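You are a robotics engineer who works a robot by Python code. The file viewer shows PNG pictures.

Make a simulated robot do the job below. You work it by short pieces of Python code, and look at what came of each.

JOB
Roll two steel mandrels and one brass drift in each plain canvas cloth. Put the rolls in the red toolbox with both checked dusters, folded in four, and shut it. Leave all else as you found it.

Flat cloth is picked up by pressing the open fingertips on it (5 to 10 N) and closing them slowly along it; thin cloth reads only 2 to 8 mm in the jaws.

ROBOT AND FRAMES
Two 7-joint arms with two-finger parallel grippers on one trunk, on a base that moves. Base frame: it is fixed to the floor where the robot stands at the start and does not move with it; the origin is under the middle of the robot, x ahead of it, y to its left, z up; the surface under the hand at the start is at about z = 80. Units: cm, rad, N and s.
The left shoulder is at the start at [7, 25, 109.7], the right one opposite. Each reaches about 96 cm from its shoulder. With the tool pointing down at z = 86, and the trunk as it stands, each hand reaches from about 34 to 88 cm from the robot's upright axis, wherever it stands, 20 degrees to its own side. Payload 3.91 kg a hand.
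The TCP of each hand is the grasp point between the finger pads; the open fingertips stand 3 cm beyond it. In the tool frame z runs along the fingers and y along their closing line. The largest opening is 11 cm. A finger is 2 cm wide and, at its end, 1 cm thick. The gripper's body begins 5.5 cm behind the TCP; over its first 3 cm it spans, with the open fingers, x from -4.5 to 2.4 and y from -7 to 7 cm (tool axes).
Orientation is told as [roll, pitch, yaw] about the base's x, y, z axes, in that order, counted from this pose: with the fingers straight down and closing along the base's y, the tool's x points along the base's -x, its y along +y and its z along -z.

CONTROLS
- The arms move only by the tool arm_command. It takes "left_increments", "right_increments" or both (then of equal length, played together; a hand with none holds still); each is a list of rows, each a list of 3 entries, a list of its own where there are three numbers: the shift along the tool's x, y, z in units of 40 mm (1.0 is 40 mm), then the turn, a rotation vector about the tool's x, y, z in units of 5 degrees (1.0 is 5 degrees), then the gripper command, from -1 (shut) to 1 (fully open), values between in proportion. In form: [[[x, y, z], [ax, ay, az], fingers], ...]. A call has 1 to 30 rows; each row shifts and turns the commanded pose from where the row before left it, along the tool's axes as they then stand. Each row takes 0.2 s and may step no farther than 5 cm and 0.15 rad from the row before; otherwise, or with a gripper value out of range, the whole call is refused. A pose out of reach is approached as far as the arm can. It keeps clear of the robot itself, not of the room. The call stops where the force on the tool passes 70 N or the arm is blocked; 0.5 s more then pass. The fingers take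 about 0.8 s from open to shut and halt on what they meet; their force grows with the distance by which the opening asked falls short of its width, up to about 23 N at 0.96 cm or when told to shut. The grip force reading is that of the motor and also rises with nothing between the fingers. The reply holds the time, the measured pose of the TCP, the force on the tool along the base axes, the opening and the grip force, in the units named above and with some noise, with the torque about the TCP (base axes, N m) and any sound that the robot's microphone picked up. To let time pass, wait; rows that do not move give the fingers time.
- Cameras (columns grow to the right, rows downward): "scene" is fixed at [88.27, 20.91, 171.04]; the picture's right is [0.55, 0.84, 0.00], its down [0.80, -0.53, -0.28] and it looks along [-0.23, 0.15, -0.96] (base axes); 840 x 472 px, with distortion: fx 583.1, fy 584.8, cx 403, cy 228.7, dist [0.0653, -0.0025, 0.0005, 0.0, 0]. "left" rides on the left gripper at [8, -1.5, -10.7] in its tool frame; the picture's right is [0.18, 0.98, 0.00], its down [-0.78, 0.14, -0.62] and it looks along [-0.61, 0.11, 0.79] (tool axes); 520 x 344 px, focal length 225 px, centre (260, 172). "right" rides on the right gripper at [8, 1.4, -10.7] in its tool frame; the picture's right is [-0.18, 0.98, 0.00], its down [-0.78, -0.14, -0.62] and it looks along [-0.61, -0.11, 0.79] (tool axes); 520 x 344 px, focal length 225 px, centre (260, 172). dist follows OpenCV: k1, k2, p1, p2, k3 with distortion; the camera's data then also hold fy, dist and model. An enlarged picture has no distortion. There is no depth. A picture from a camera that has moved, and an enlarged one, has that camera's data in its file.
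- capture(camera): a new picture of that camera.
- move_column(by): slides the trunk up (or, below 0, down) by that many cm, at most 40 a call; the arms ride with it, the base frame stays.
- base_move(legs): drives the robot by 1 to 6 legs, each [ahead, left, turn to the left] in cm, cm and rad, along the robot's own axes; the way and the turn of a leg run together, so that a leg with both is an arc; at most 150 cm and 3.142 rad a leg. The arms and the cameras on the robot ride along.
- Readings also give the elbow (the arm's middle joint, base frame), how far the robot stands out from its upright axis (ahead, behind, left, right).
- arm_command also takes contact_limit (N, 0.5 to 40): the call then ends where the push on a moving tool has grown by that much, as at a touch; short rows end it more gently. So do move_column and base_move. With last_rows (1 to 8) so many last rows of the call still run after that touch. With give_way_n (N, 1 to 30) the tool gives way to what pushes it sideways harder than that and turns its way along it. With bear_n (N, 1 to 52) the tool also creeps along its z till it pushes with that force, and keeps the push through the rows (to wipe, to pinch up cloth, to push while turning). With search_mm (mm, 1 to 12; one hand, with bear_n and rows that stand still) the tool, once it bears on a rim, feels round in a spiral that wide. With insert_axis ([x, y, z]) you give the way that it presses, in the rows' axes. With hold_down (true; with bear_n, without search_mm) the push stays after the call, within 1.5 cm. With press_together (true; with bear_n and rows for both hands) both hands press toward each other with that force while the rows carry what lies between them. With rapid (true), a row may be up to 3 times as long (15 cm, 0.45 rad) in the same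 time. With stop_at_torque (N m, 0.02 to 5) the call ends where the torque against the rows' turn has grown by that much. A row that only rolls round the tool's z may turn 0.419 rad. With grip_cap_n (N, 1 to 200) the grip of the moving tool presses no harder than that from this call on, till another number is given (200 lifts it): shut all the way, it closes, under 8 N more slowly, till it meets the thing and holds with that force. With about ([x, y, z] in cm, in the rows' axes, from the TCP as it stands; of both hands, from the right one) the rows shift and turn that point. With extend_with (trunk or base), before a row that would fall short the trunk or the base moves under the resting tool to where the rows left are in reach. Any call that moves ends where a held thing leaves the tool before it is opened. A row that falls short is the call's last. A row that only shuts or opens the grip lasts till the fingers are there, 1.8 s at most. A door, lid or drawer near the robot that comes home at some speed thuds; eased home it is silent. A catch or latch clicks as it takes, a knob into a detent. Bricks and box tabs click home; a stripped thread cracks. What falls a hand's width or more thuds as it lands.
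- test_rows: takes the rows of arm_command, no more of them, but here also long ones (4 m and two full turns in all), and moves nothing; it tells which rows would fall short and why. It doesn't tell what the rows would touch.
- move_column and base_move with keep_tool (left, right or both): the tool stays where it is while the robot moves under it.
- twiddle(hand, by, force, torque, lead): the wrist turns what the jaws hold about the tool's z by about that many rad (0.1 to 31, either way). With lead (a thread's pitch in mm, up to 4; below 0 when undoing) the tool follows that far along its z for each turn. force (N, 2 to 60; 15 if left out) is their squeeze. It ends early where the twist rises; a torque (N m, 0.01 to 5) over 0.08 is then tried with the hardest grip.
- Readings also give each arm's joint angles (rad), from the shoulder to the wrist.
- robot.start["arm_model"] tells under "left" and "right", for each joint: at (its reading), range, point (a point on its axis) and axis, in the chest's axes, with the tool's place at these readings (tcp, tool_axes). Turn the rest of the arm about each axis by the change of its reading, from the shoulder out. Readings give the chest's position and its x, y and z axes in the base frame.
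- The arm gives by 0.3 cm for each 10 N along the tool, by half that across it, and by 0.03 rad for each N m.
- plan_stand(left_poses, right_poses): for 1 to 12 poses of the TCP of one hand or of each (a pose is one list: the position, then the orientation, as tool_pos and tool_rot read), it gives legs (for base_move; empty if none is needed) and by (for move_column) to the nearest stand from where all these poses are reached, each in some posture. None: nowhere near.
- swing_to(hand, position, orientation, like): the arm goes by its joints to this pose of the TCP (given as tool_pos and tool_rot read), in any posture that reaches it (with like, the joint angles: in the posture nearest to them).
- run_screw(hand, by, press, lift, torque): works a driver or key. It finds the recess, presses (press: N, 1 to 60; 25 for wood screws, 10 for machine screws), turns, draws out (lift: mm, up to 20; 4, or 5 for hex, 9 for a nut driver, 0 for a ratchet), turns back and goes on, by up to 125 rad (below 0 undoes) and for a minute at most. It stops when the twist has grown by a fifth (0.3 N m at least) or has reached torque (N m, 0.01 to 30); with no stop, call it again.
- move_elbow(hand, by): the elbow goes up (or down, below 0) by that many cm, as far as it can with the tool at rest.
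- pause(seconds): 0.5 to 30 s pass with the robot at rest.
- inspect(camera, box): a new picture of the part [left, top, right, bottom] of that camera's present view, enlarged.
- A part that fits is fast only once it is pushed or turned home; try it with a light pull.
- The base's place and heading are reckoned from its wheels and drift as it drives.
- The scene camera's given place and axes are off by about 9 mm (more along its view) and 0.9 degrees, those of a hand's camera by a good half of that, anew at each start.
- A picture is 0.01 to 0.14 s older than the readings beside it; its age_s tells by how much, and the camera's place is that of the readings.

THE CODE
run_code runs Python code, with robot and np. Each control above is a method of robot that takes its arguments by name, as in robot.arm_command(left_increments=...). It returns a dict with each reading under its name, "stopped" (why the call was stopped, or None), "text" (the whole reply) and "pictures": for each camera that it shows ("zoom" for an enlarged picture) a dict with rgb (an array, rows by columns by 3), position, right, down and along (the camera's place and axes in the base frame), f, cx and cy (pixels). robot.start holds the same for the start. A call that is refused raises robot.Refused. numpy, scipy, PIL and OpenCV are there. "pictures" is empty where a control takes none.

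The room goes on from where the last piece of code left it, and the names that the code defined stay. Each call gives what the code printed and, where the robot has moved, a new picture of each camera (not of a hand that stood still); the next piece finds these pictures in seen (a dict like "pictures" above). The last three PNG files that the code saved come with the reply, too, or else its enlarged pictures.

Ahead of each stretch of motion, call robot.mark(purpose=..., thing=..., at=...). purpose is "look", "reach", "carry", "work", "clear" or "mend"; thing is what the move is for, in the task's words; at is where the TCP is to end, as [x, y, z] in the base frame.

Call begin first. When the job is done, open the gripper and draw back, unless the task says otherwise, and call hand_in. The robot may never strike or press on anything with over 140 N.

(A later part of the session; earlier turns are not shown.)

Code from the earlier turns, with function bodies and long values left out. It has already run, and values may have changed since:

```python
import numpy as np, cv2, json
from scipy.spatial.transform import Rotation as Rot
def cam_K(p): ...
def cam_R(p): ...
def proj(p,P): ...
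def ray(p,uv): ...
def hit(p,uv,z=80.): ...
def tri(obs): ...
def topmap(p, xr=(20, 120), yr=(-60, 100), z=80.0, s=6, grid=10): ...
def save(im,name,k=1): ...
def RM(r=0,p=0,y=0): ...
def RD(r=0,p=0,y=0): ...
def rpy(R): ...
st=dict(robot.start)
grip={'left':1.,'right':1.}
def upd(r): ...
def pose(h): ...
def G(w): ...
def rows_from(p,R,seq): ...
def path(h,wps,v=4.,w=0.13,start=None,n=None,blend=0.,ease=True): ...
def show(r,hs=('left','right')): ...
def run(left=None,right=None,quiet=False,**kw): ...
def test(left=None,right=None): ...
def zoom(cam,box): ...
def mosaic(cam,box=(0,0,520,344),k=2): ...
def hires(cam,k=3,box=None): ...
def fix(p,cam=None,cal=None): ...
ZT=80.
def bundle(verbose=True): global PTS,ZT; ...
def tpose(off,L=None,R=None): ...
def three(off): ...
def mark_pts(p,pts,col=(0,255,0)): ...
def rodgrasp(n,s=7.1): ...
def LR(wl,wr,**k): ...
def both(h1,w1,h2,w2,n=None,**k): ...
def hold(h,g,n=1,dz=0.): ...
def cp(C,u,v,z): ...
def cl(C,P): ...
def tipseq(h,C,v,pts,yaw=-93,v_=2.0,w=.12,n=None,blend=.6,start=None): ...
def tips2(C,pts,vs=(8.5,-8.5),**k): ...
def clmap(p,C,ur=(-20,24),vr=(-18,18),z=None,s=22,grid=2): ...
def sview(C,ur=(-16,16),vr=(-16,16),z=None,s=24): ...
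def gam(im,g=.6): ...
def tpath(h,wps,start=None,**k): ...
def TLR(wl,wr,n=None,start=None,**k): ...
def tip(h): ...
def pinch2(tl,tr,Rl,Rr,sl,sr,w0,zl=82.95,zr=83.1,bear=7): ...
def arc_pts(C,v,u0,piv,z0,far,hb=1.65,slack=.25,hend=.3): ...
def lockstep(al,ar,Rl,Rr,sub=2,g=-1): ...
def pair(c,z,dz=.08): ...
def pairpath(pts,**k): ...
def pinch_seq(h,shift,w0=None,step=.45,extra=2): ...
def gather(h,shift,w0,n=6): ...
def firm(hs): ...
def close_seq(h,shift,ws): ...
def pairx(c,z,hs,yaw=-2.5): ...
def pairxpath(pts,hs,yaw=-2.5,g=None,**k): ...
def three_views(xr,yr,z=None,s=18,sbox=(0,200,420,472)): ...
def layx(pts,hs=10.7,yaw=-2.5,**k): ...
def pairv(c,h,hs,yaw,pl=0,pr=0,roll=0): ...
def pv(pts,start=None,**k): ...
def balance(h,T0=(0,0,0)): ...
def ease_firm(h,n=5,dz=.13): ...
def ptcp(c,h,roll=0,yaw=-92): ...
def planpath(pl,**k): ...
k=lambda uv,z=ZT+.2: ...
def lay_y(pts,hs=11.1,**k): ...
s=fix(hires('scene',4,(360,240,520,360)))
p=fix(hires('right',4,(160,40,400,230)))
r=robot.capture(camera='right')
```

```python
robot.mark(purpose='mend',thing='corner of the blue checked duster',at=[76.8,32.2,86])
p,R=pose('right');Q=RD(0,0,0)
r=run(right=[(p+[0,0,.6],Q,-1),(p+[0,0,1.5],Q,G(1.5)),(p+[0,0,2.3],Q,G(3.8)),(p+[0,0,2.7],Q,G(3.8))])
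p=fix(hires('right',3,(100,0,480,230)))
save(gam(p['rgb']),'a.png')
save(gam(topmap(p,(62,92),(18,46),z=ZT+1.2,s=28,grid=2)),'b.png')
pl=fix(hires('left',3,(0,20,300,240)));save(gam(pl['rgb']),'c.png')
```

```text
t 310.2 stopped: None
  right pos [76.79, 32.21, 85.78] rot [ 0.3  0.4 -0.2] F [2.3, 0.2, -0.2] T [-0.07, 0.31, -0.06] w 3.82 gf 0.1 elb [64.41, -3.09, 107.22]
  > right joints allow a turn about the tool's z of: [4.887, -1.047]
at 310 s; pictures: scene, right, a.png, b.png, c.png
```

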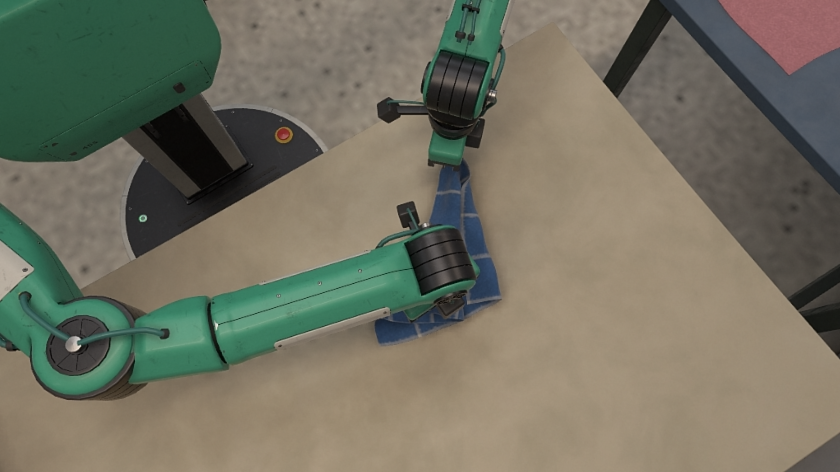

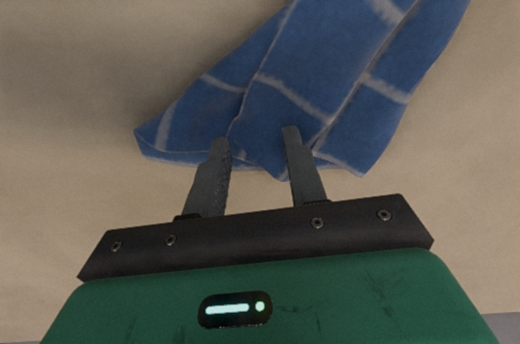

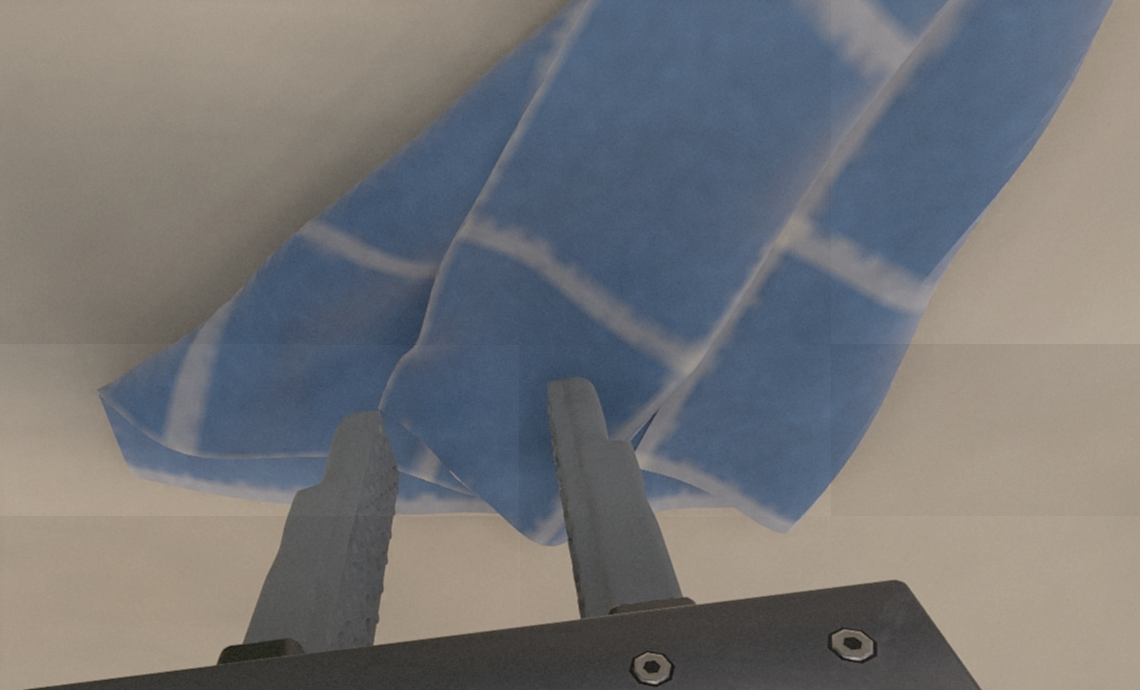

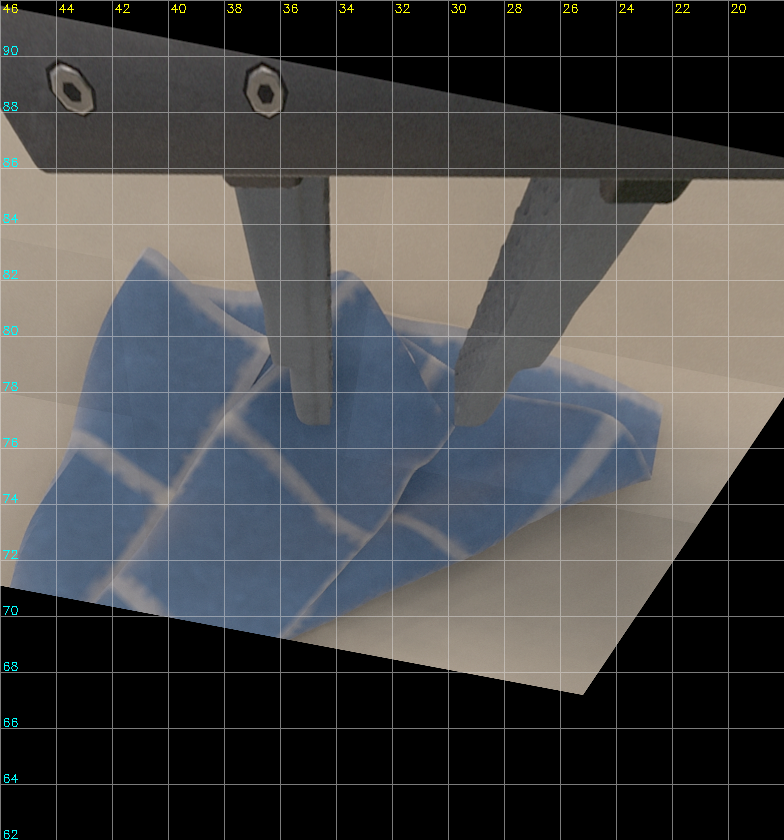

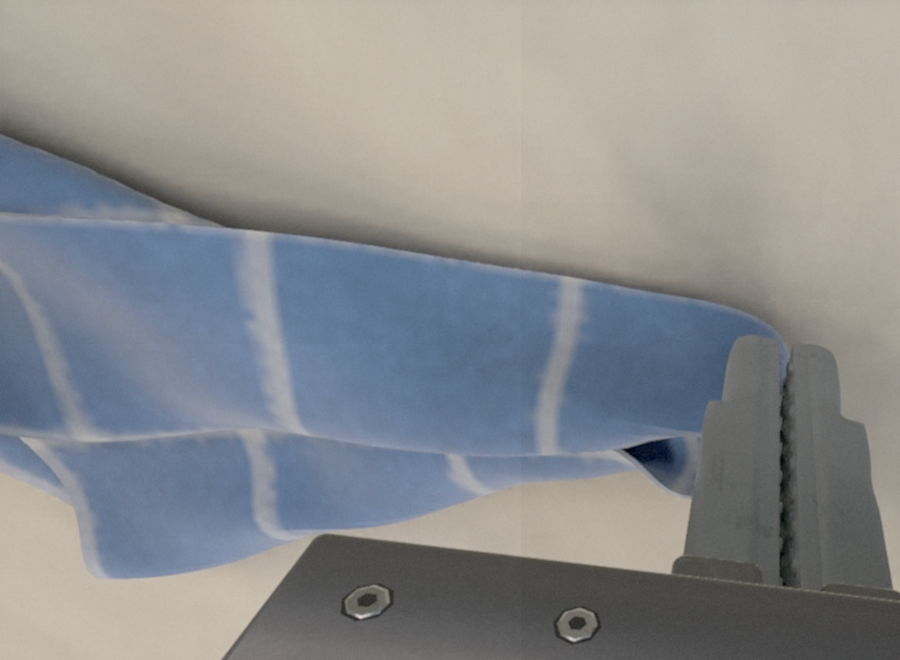

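```python
robot.mark(purpose='mend',thing='corner of the blue checked duster',at=[77.0,33.5,83.2])
Q=RD(0,0,0);g=G(4.4)
r=run(right=[(np.array([76.9,32.9,85.3]),Q,g),(np.array([77.0,33.4,84.4]),Q,g),(np.array([77.0,33.5,83.5]),Q,g)],quiet=True)
show(r,['right'])
r=run(right=hold('right',g,3),bear_n=8.5)
p=fix(hires('right',4,(160,40,400,230)))
save(gam(p['rgb']),'a.png')
```

```text
t 311.2 stopped: None
  right pos [76.99, 33.53, 83.43] rot [ 0.   0.1 -0.1] F [1.9, 0.3, 0.4] T [-0.07, 0.27, -0.06] w 4.43 gf 0.1 elb [63.69, -1.3, 106.0]
  > right joints allow a turn about the tool's z of: [4.887, -1.047]
t 312.1 stopped: None
  right pos [76.99, 33.49, 83.3] rot [-0.1 -0.1 -0.1] F [2.7, 1.2, 9.5] T [-0.15, 0.26, -0.07] w 4.43 gf 0.1 elb [63.69, -1.3, 106.0]
  > right joints allow a turn about the tool's z of: [4.887, -1.047]
at 312 s; pictures: scene, right, a.png
```

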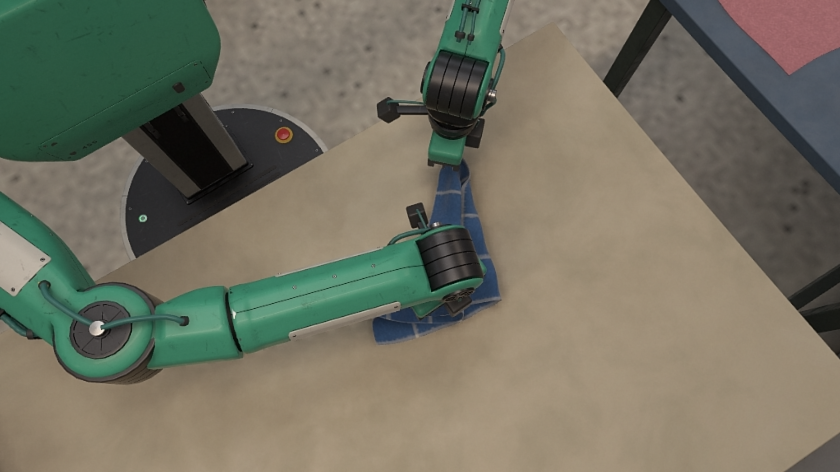

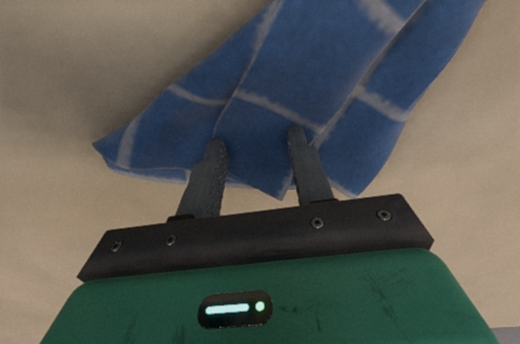

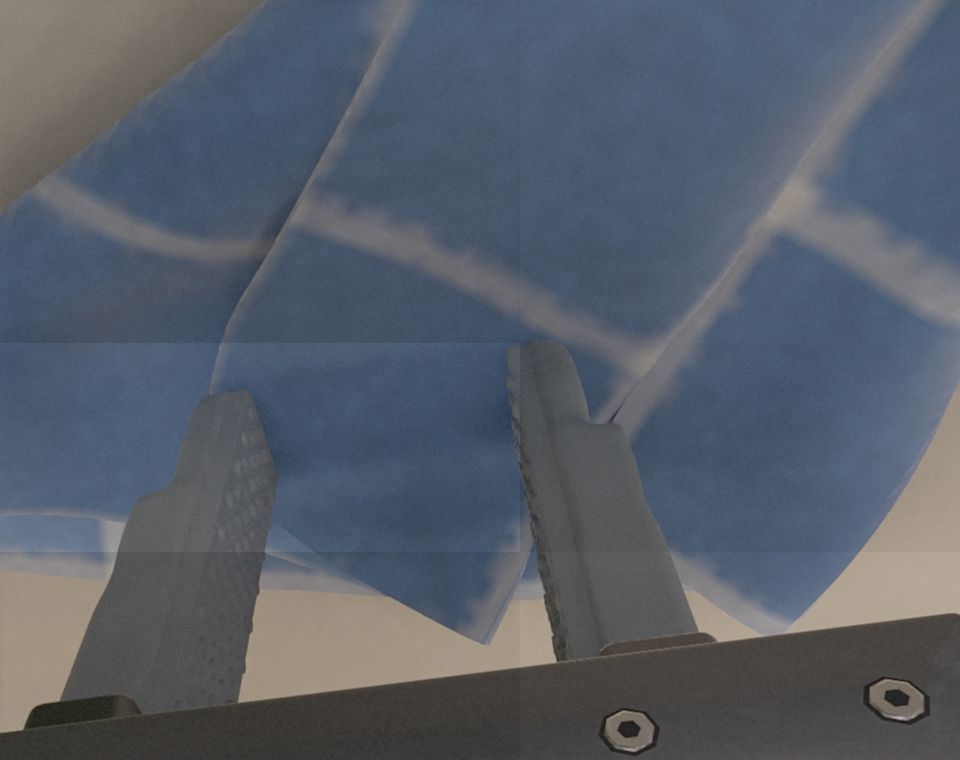

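```python
p,R=pose('right');Q=RD(-1.2,0,0)
ws=(3.8,3.2,2.6,2.0,1.3,0,0,0)
r=run(right=[(p+np.array([0,.06,0]),Q,G(4.4))]+[(p+np.array([0,.06-.11*(i+1),0]),Q,G(w)) for i,w in enumerate(ws)],bear_n=9)
p=fix(hires('right',4,(160,40,400,230)))
save(gam(p['rgb']),'a.png')
```

```text
t 314.2 stopped: None
  right pos [76.91, 32.81, 83.26] rot [-0.7 -0.2  0.1] F [2.4, 3.0, 9.3] T [-0.03, 0.24, -0.06] w 0.0 gf 15.3 elb [63.88, -1.88, 106.1]
  > right joints allow a turn about the tool's z of: [4.887, -1.047]
at 314 s; pictures: scene, right, a.png
```

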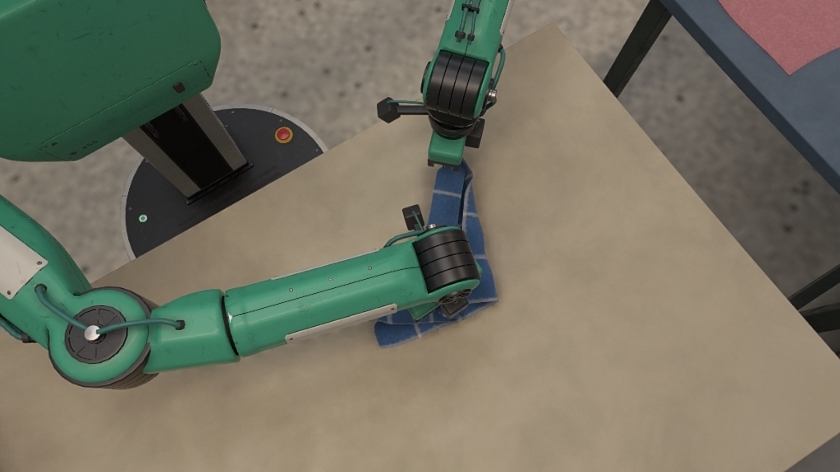

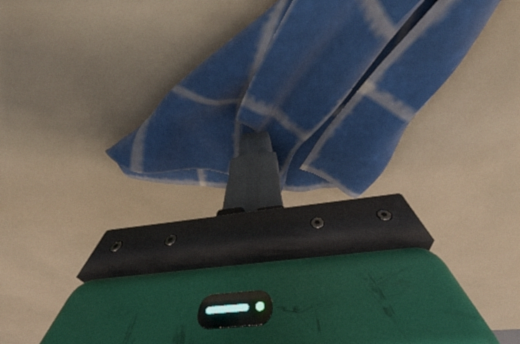

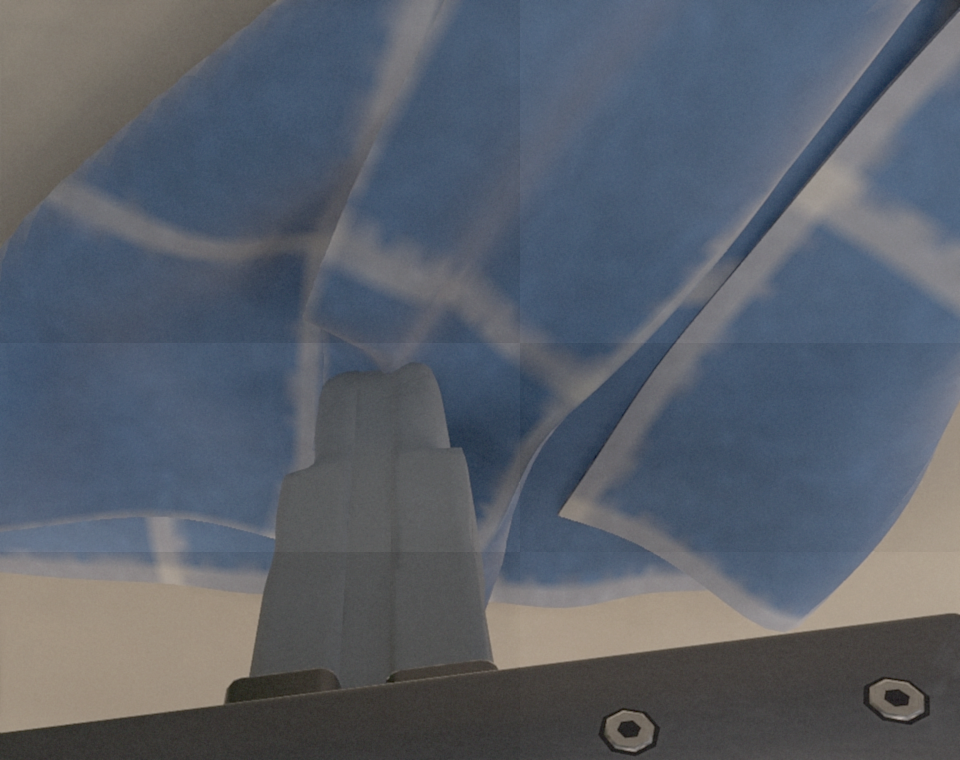

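```python
p,R=pose('right');Q=RD(0,0,0)
r=run(right=[(p+[0,0,.5],Q,-1),(p+[0,0,1.4],Q,-1),(p+[0,0,2.3],Q,-1),(p+[0,0,2.8],Q,-1)])
p=fix(hires('right',3,(100,0,480,230)))
save(gam(p['rgb']),'a.png')
save(gam(topmap(p,(62,92),(18,46),z=ZT+1.2,s=28,grid=2)),'b.png')
```

```text
t 315.4 stopped: None
  right pos [76.95, 32.64, 85.7] rot [-0.3 -0.1  0.1] F [2.2, 0.3, -0.2] T [-0.08, 0.29, -0.07] w 0.0 gf 15.4 elb [64.2, -2.39, 107.42]
  > right joints allow a turn about the tool's z of: [4.887, -1.047]
at 315 s; pictures: scene, right, a.png, b.png
```

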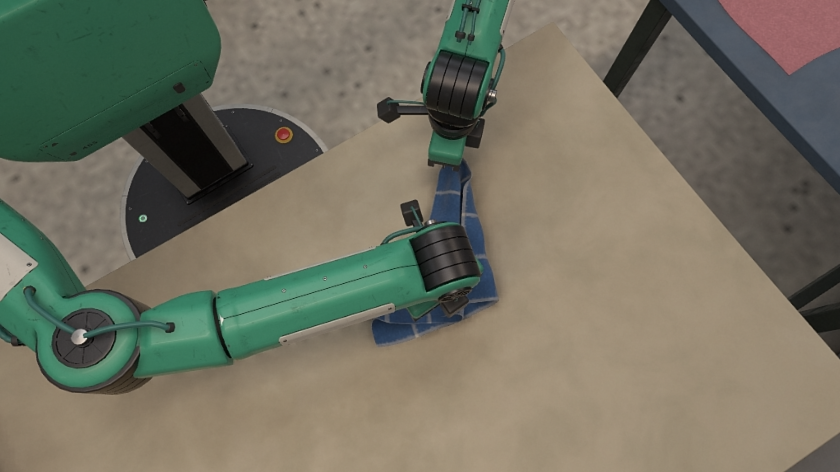

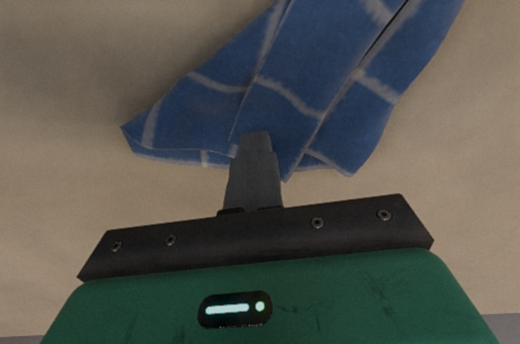

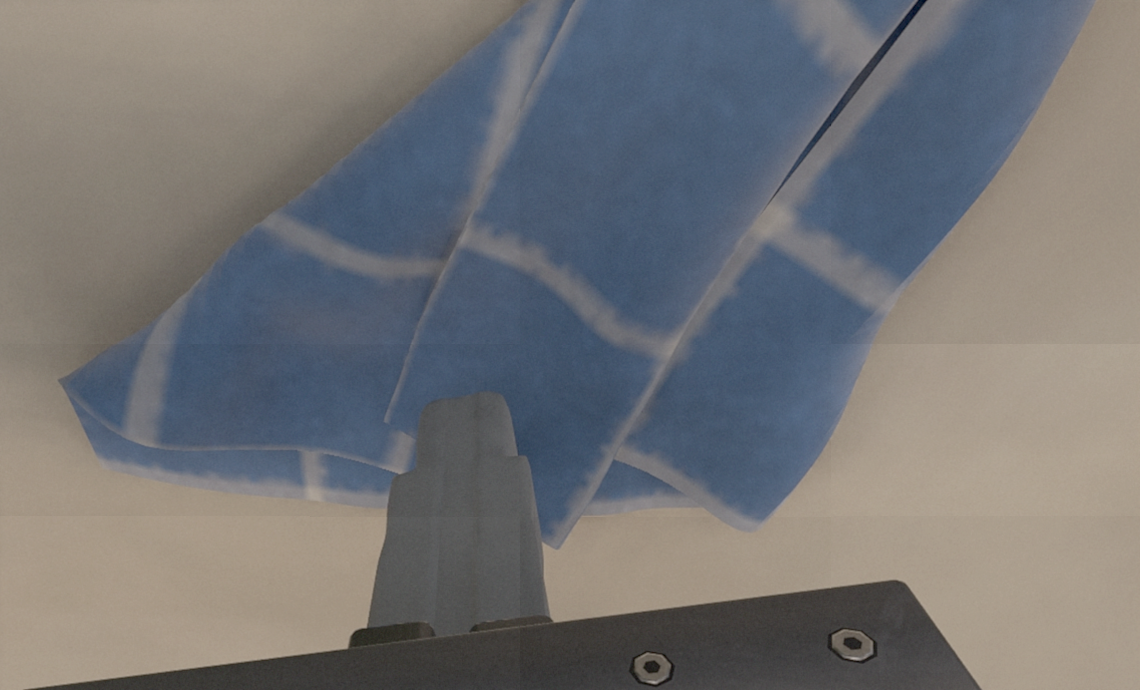

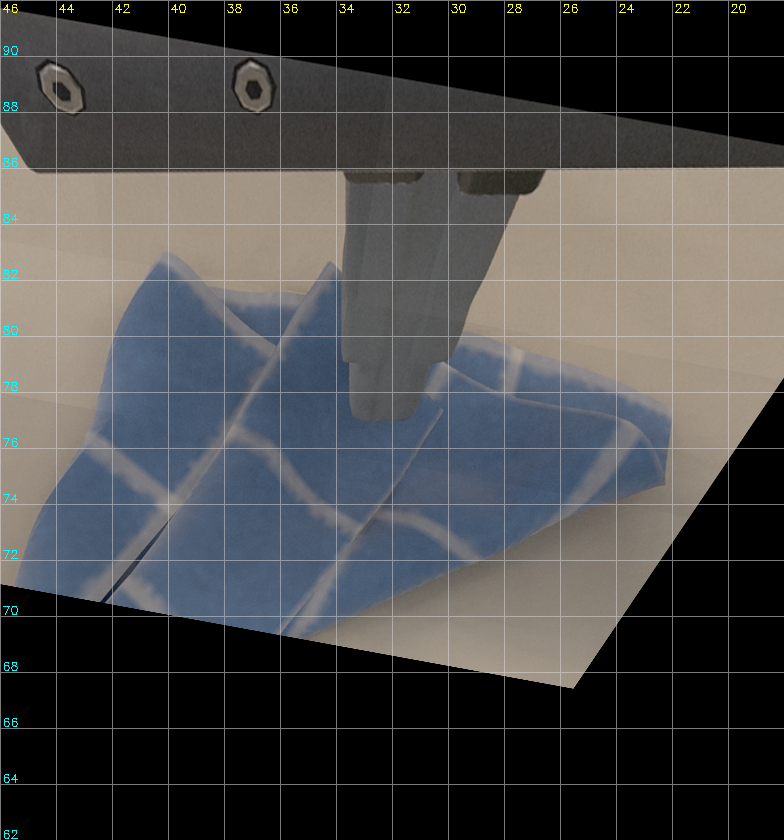

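```python
robot.mark(purpose='mend',thing='corner of the blue checked duster',at=[77.2,34.1,83.2])
Q=RD(0,0,-38);g=G(3.8)
sq=path('right',[((77.1,33.8,85.2),Q,None),((77.2,34.1,83.55),Q,None)],v=1.2,w=.14)
sq=[(a,b,g) for a,b,_ in sq]
r=run(right=sq,quiet=True)
r=run(right=hold('right',g,3),bear_n=8.5)
p=fix(hires('right',4,(160,40,400,230)))
save(gam(p['rgb']),'a.png')
save(gam(topmap(p,(68,86),(26,44),z=ZT+.7,s=40,grid=2)),'b.png')
```

```text
t 318.3 stopped: None
  right pos [77.24, 34.14, 83.3] rot [  0.1   0.1 -37.9] F [-0.4, -1.3, 9.1] T [-0.02, 0.13, -0.03] w 3.8 gf 0.2 elb [63.4, -0.48, 105.9]
  > right joints allow a turn about the tool's z of: [4.189, -1.745]
at 318 s; pictures: scene, right, a.png, b.png
```

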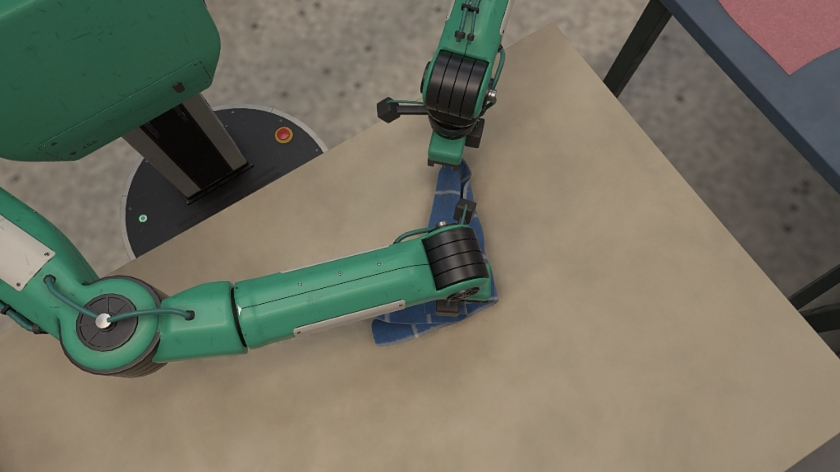

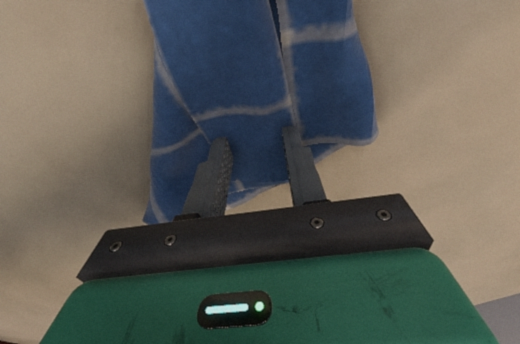

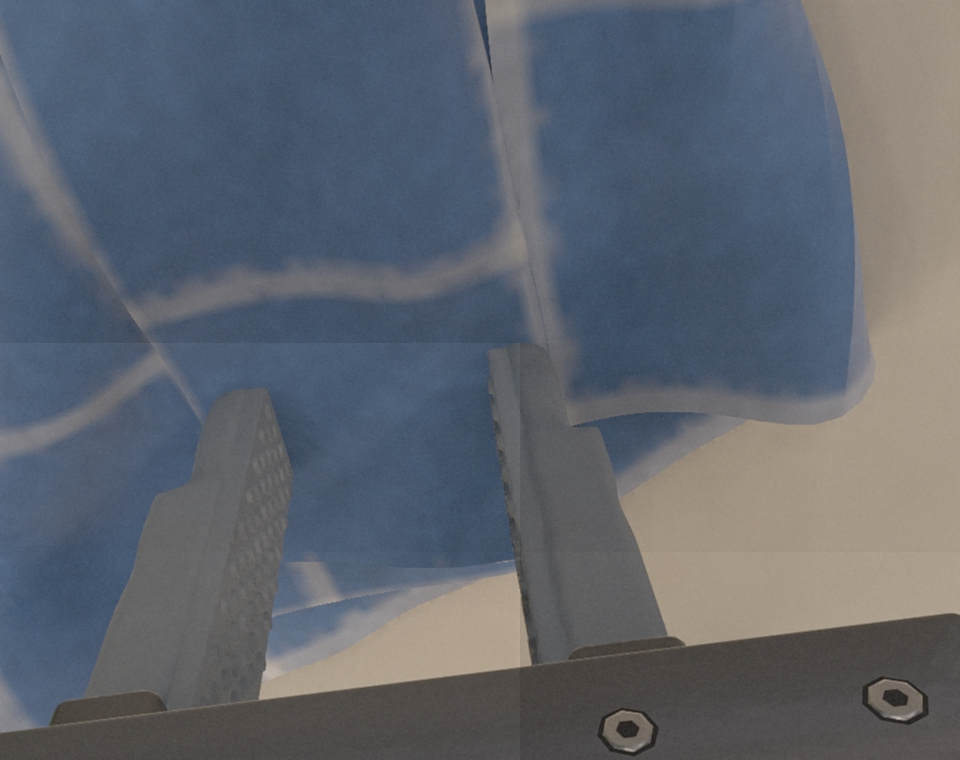

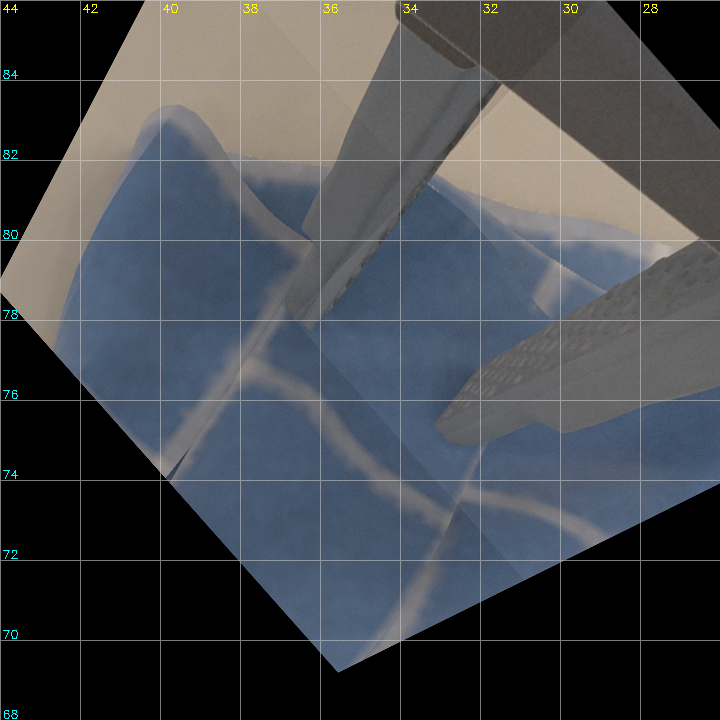

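```python
r=run(right=close_seq('right',[-.45,-.6,0],(3.3,2.8,2.3,1.8,1.2,0,0,0)),bear_n=8.5)
p=fix(hires('right',4,(160,40,400,230)))
save(gam(p['rgb']),'a.png')
```

```text
t 320.6 stopped: None
  right pos [76.83, 33.7, 83.27] rot [  0.3  -0.1 -38. ] F [2.6, 2.1, 9.2] T [-0.01, 0.13, -0.02] w 0.23 gf 22.9 elb [63.71, -1.2, 105.99]
  > right joints allow a turn about the tool's z of: [4.189, -1.745]
at 321 s; pictures: scene, right, a.png
```

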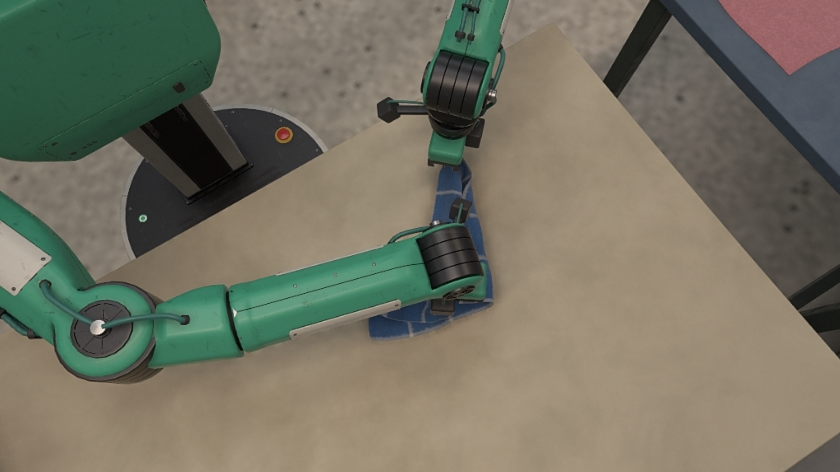

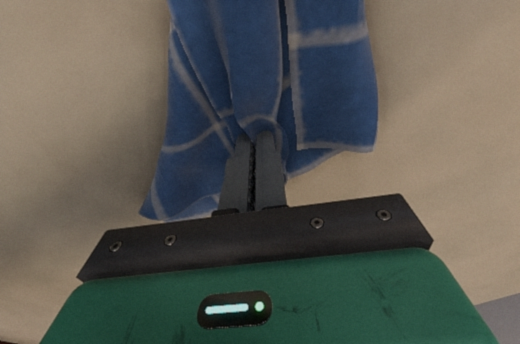

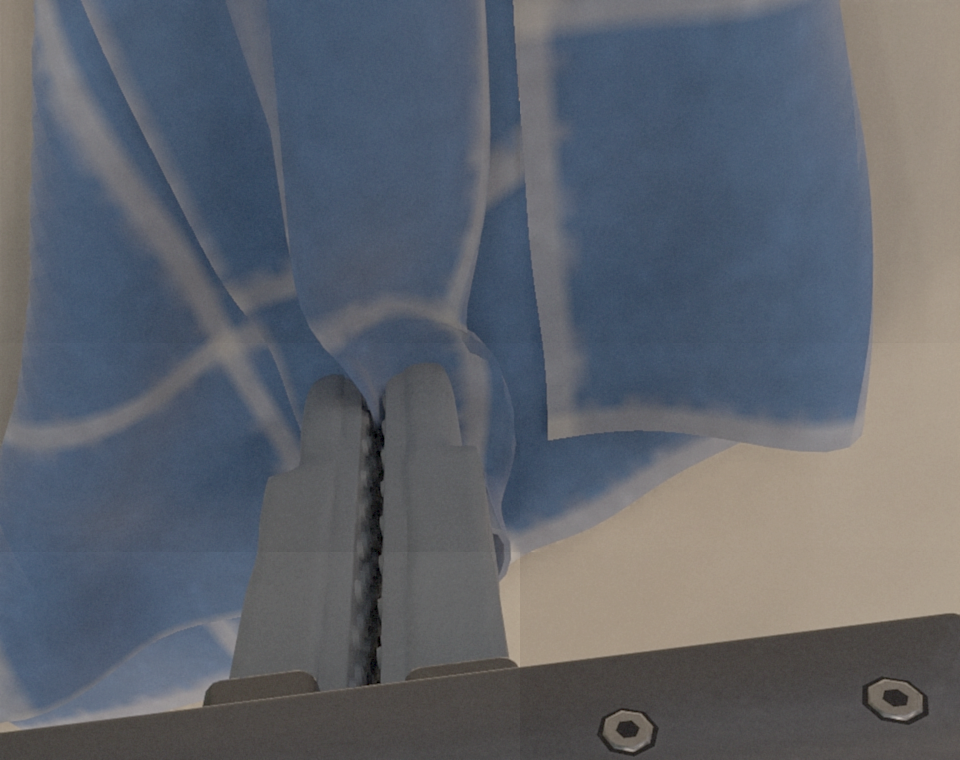

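```python
def corners(pts,**k):
    """pts: (x,y,tip height,direction of left->right in deg,half spacing, yaw left, yaw right[, pitch about the edge])"""
    L=[];R=[]
    for q in pts:
        x,y,h,a,hs,yl,yr=q[:7];le=q[7] if len(q)>7 else 0
        d=np.array([np.cos(np.radians(a)),np.sin(np.radians(a)),0]);c=np.array([x,y,80.+h])
        T=Rot.from_rotvec(d*np.radians(le)).as_matrix()
        L.append((c-hs*d,T@RD(0,0,yl),None));R.append((c+hs*d+[0,0,.15],T@RD(0,0,yr),None))
    return TLR(L,R,**k)
lift=corners([(68,39.5,6,-40,10.6,43,-41),(66.5,34,15,-55,10.5,43,-56),(64,25,23.5,-75,10.5,43,-76),(62,16,27.5,-92,10.5,43,-92)],v=3.2)
print(len(lift['left']));print(test(**lift)['text'][:600])
print(st['text'][-700:] if 'text' in st else '')
# second pinch reach
a,b=pairv((71.5,16),0,5.2,-2.5,22,11.5,0)
print(a,b)
def pz(t):
    p=t[0]-3*t[1][:,2];e=Rot.from_matrix(t[1]@RD(0,0,0).T).as_euler('xyz');return list(map(float,np.r_[p,e]))
print(robot.plan_stand(left_poses=[pz(a)],right_poses=[pz(b)])['text'])
```

```text
15
TEST 15 rows: every row is in reach
every row is in reach
81, -2.142, 2.304, 1.497, -1.381, 1.662]
left_elbow: [35.5, 74.41, 111.7]
right_tool_pos: [76.83, 33.7, 83.27]
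right_tool_rot: [0.005, -0.002, -0.663]
right_wrist_force: [2.6, 2.1, 9.2]
right_wrist_torque: [-0.01, 0.13, -0.02]
right_gripper_width: 0.23
right_finger_force: 22.9
right_joint angles: [1.489, -0.295, -1.653, 0.977, -1.609, 1.471, -1.206]
right_elbow: [63.71, -1.2, 105.99]
right joints allow a turn about the tool's z of: [4.189, -1.745]
trunk travel left (down, up): [-52.7, 41.3]
robot x, y, heading: [19.24, 10.12, -0.003]
stands out: [63.0, 29.0, 72.0, 32.0]
chest position: [19.54, 10.76, 109.22]
chest axes: [[1.0, -0.0051, -0.0028], [0.0051, 1.0, -0.0024], [0.0028, 0.0023, 1.0]]
(array([66.30494925, 16.22682081, 80.        ]), array([[-0.92630138,  0.04361939,  0.37425005],
       [ 0.04044319,  0.99904822, -0.01634011],
       [-0.37460659,  0.        , -0.92718385]])) (array([76.69505075, 15.77317919, 80.15      ]), array([[-9.78992033e-01,  4.36193874e-02, -1.99178180e-01],
       [ 4.27437153e-02,  9.99048222e-01,  8.69630716e-03],
       [ 1.99367934e-01, -8.67361738e-19, -9.79924705e-01]]))
legs: [[0.0, 7.5, 0.0]]
by: 0.0
at 321 s; pictures: scene
```

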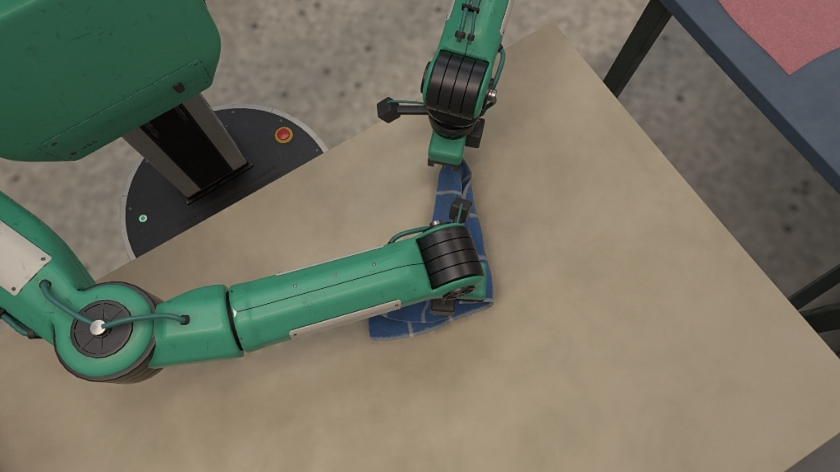

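```python
for yaw in (-2.5,-20):
  for c in [(66,6),(66,12),(71,0),(71,6),(71,10),(75,6)]:
    a,b=pairv(c,0,5.2,yaw,22,11.5,0)
    o=[]
    for kw in (dict(left_poses=[pz(a)]),dict(right_poses=[pz(b)])):
        o.append(robot.plan_stand(**kw)['text'].replace('\n',' '))
    print(yaw,c,o)
```

```text
-2.5 (66, 6) ['legs: [] by: 0.0', 'legs: [] by: 0.0']
-2.5 (66, 12) ['legs: [] by: 0.0', 'legs: [] by: 0.0']
-2.5 (71, 0) ['legs: [] by: 10.0', 'legs: [] by: 0.0']
-2.5 (71, 6) ['legs: [] by: 0.0', 'legs: [] by: 0.0']
-2.5 (71, 10) ['legs: [] by: 0.0', 'legs: [] by: 0.0']
-2.5 (75, 6) ['legs: [] by: 10.0', 'legs: [] by: 0.0']
-20 (66, 6) ['legs: [] by: 0.0', 'legs: [] by: 0.0']
-20 (66, 12) ['legs: [] by: 0.0', 'legs: [] by: 0.0']
-20 (71, 0) ['legs: [] by: 10.0', 'legs: [] by: 0.0']
-20 (71, 6) ['legs: [] by: 0.0', 'legs: [] by: 0.0']
-20 (71, 10) ['legs: [] by: 0.0', 'legs: [] by: 0.0']
-20 (75, 6) ['legs: [] by: 10.0', 'legs: [] by: 0.0']
at 321 s; pictures: scene
```

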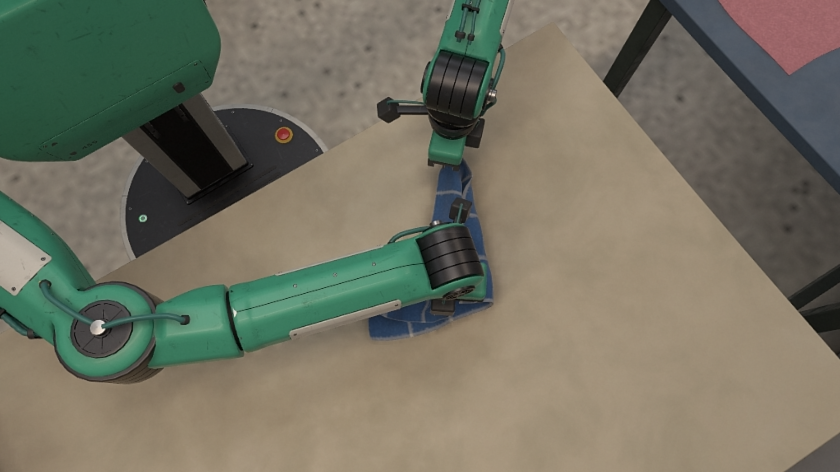

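```python
lift=corners([(67.8,39.3,5,-40,10.6,43,-41),(65.5,33,14.5,-55,10.5,43,-56),(61.5,22,23.5,-75,10.5,43,-76),(57,11,27.5,-92,10.5,43,-92)],v=3.0)
t=test(**lift)['text'];print(len(lift['left']),t[:600])
if 'every row' in t:
    robot.mark(purpose='work',thing='spread the blue checked duster',at=[57,11,110.5])
    r=run(**lift)
```

```text
TEST 18 rows: every row is in reach
18 every row is in reach
t 325.4 stopped: None
  left pos [57.38, 21.34, 110.33] rot [ 0.1 -0.1 43. ] F [-0.2, -0.1, -1.0] T [-0.09, -0.02, -0.05] w 0.16 gf 23.1 elb [51.4, 57.91, 130.99]
  right pos [56.61, 0.46, 110.44] rot [  0.   -0.2 -91.9] F [0.2, 0.4, -0.4] T [0.05, 0.01, 0.03] w 0.23 gf 23.2 elb [58.21, -35.4, 120.89]
  > left joints allow a turn about the tool's z of: [5.411, -1.396]
  > right joints allow a turn about the tool's z of: [3.665, -3.142]
at 325 s; pictures: scene, right, left
```

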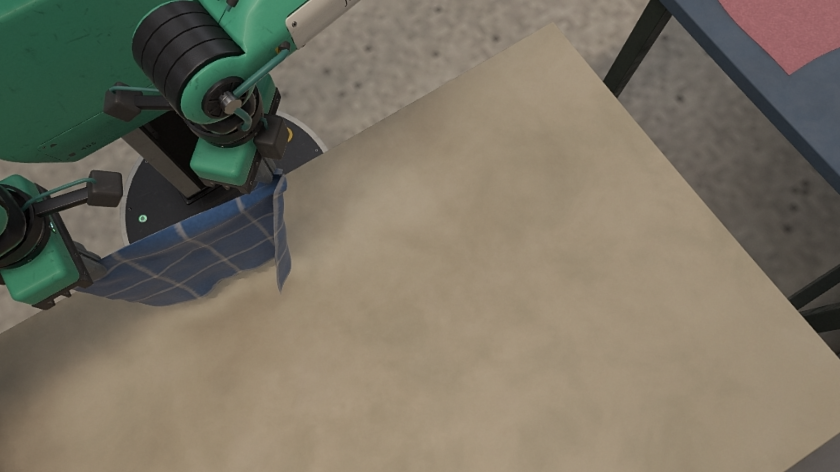

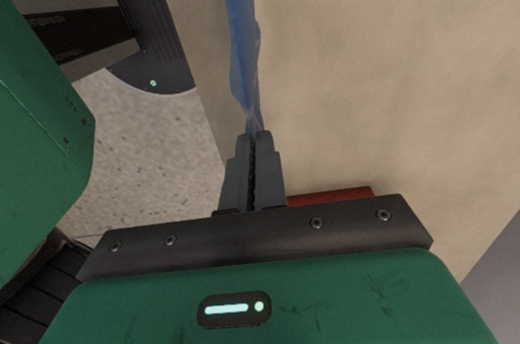

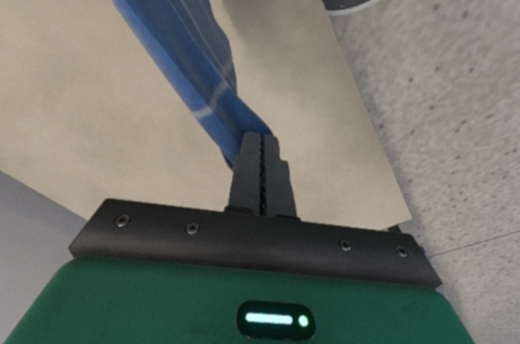

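```python
s=fix(hires('scene',4,(60,140,320,330)));save(gam(s['rgb']),'a.png')
pl=fix(hires('left',3,(80,0,360,220)));save(gam(pl['rgb']),'b.png')
pr=fix(hires('right',3,(140,0,380,220)));save(gam(pr['rgb']),'c.png')
```

```text
at 327 s; pictures: a.png, b.png, c.png
```

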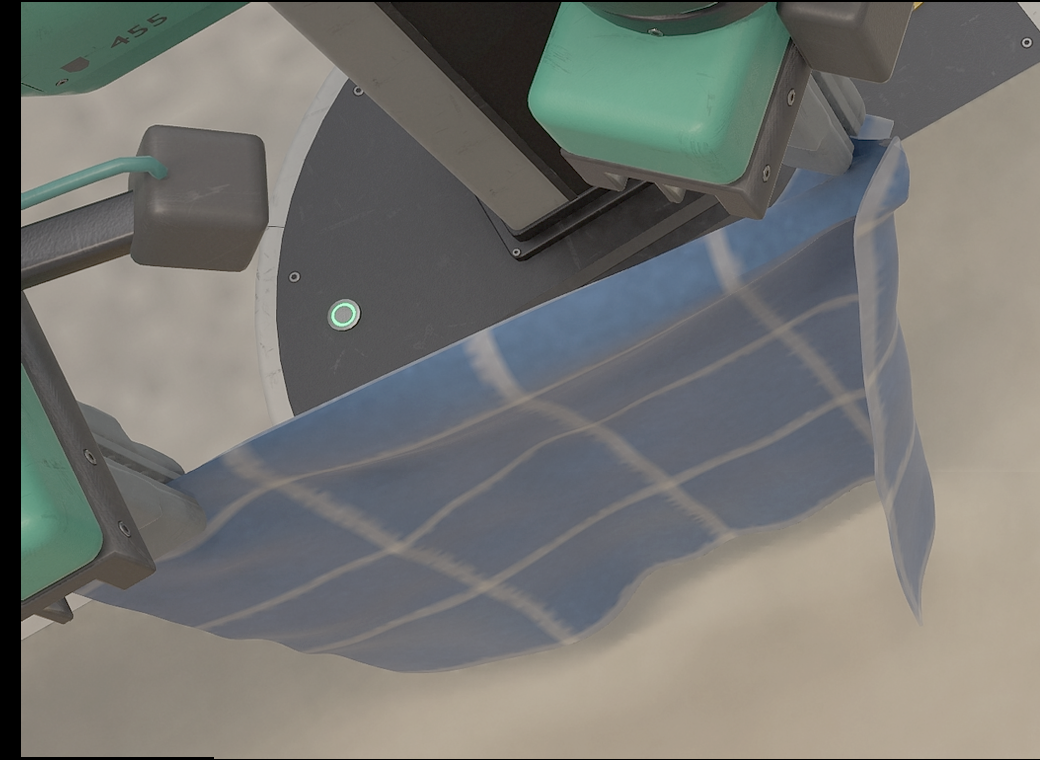

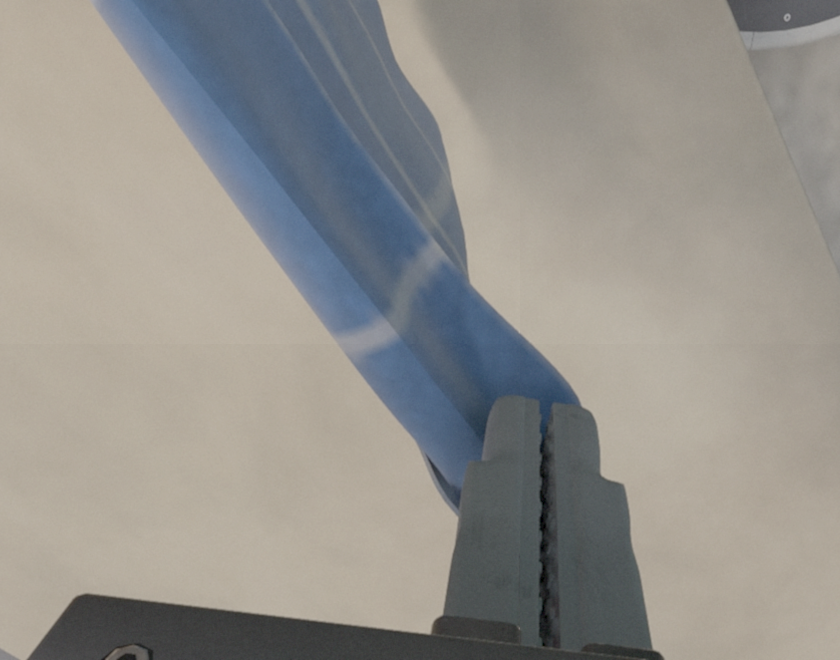

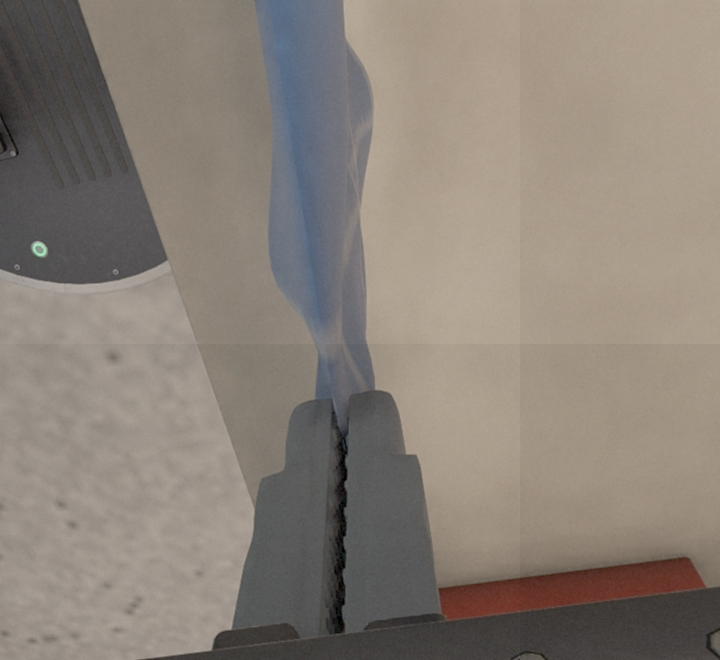

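```python
QL2=Rot.from_euler('x',-32,degrees=True).as_matrix()@RD(0,0,88)
tl=tip('left');print(tl,tip('right'))
sq=tpath('left',[(tl+[0,.5,0],QL2,None)],w=.13)
t=test(left=sq)['text'];print(len(sq),t[:600])
if 'every row' in t:
    r=run(left=sq)
    robot.pause(seconds=.5)
    s=fix(hires('scene',4,(60,140,340,330)));save(gam(s['rgb']),'a.png')
```

```text
[ 57.38029181  21.34848025 107.330012  ] [ 56.60970122   0.45100497 107.4400135 ]
TEST 9 rows: every row is in reach
9 every row is in reach
t 329.3 stopped: None
  left pos [57.4, 23.48, 109.95] rot [-1.1 32.1 88. ] F [-0.5, -2.6, -0.6] T [-0.23, -0.05, -0.02] w 0.16 gf 23.2 elb [44.31, 68.19, 123.79]
  > left joints allow a turn about the tool's z of: [6.109, -0.698]
at 330 s; pictures: scene, left, a.png
```

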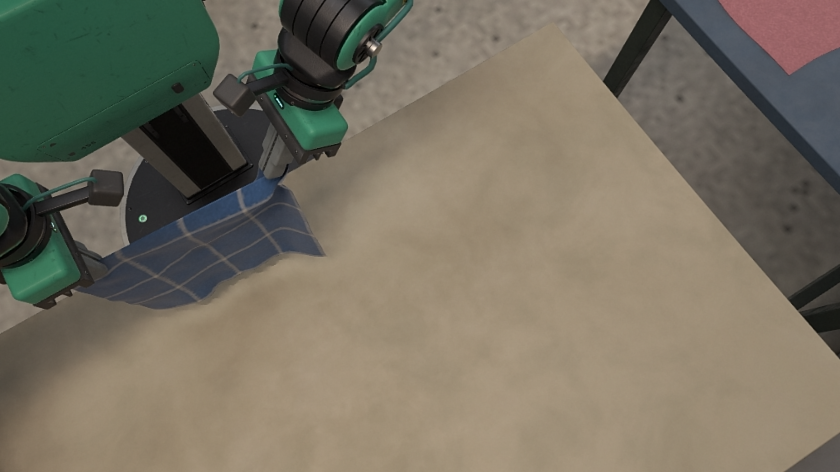

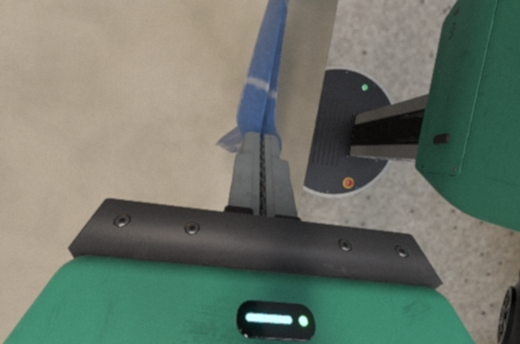

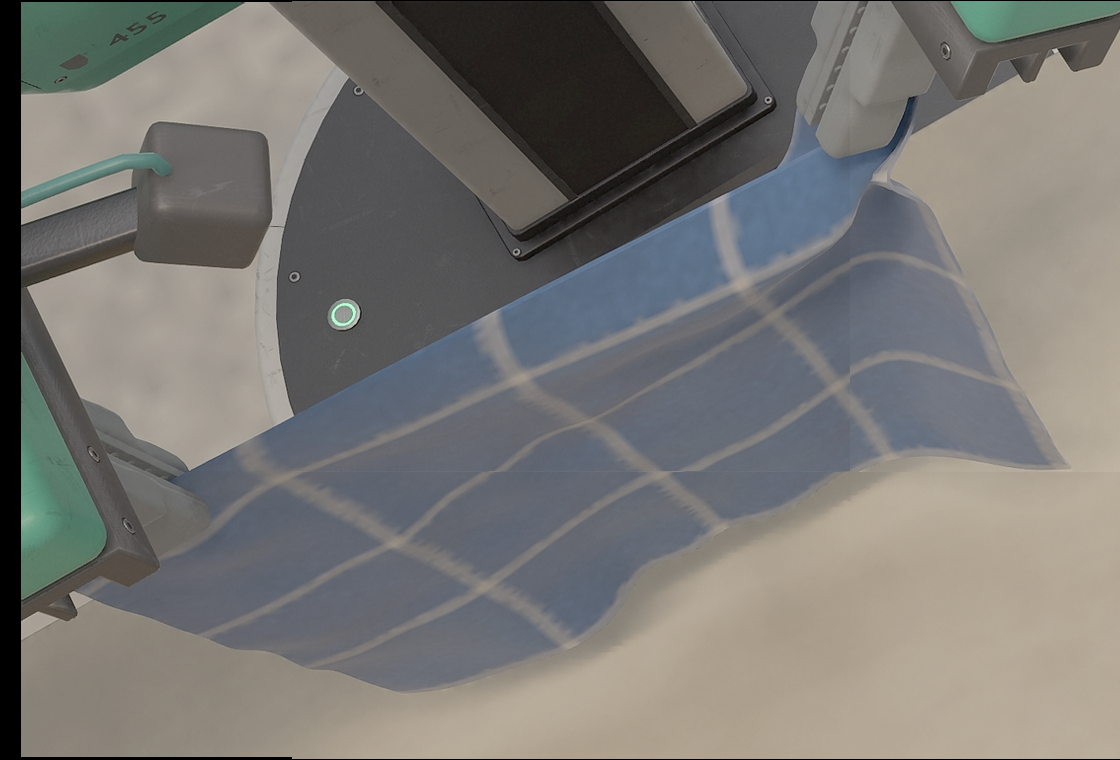

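```python
QR2=RD(0,0,-92)
def drape(pts,**k):
    """pts: (x,y,tip height,half spacing,left rot,right rot)"""
    L=[];R=[]
    for x,y,h,hs,ql,qr in pts:
        d=np.array([np.cos(np.radians(-92)),np.sin(np.radians(-92)),0]);c=np.array([x,y,80.+h])
        L.append((c-hs*d,ql,None));R.append((c+hs*d+[0,0,.1],qr,None))
    return TLR(L,R,**k)
ph1=drape([(61.5,11,24.3,10.75,QL2,QR2),(67.5,10.8,19.5,10.75,QL2,QR2),(74,10.6,14,10.75,QL2,QR2),(79,10.4,10.5,10.75,QL2,QR2)],v=2.0)
t=test(**ph1)['text'];print(len(ph1['left']),t[:600])
if 'every row' in t:
    robot.mark(purpose='work',thing='fold the blue checked duster in half',at=[79,10.4,93.5])
    r=run(**ph1)
    s=fix(hires('scene',3,(140,160,440,440)));save(gam(s['rgb']),'a.png')
    save(gam(topmap(s,(50,84),(-8,30),z=ZT+.2,s=22,grid=2)),'b.png')
```

```text
TEST 15 rows: every row is in reach
15 every row is in reach
t 334.7 stopped: None
  left pos [79.42, 22.66, 93.01] rot [-1.3 32.2 87.5] F [-0.8, -3.1, -0.5] T [-0.29, -0.06, 0.0] w 0.16 gf 23.0 elb [56.2, 61.11, 116.71]
  right pos [78.5, -0.46, 93.51] rot [ -0.1   0.2 -92.2] F [0.1, 3.7, -0.8] T [0.1, -0.02, 0.02] w 0.23 gf 23.0 elb [61.3, -33.59, 110.5]
  > left joints allow a turn about the tool's z of: [5.411, -1.222]
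  > right joints allow a turn about the tool's z of: [3.316, -2.618]
at 335 s; pictures: scene, right, left, a.png, b.png
```

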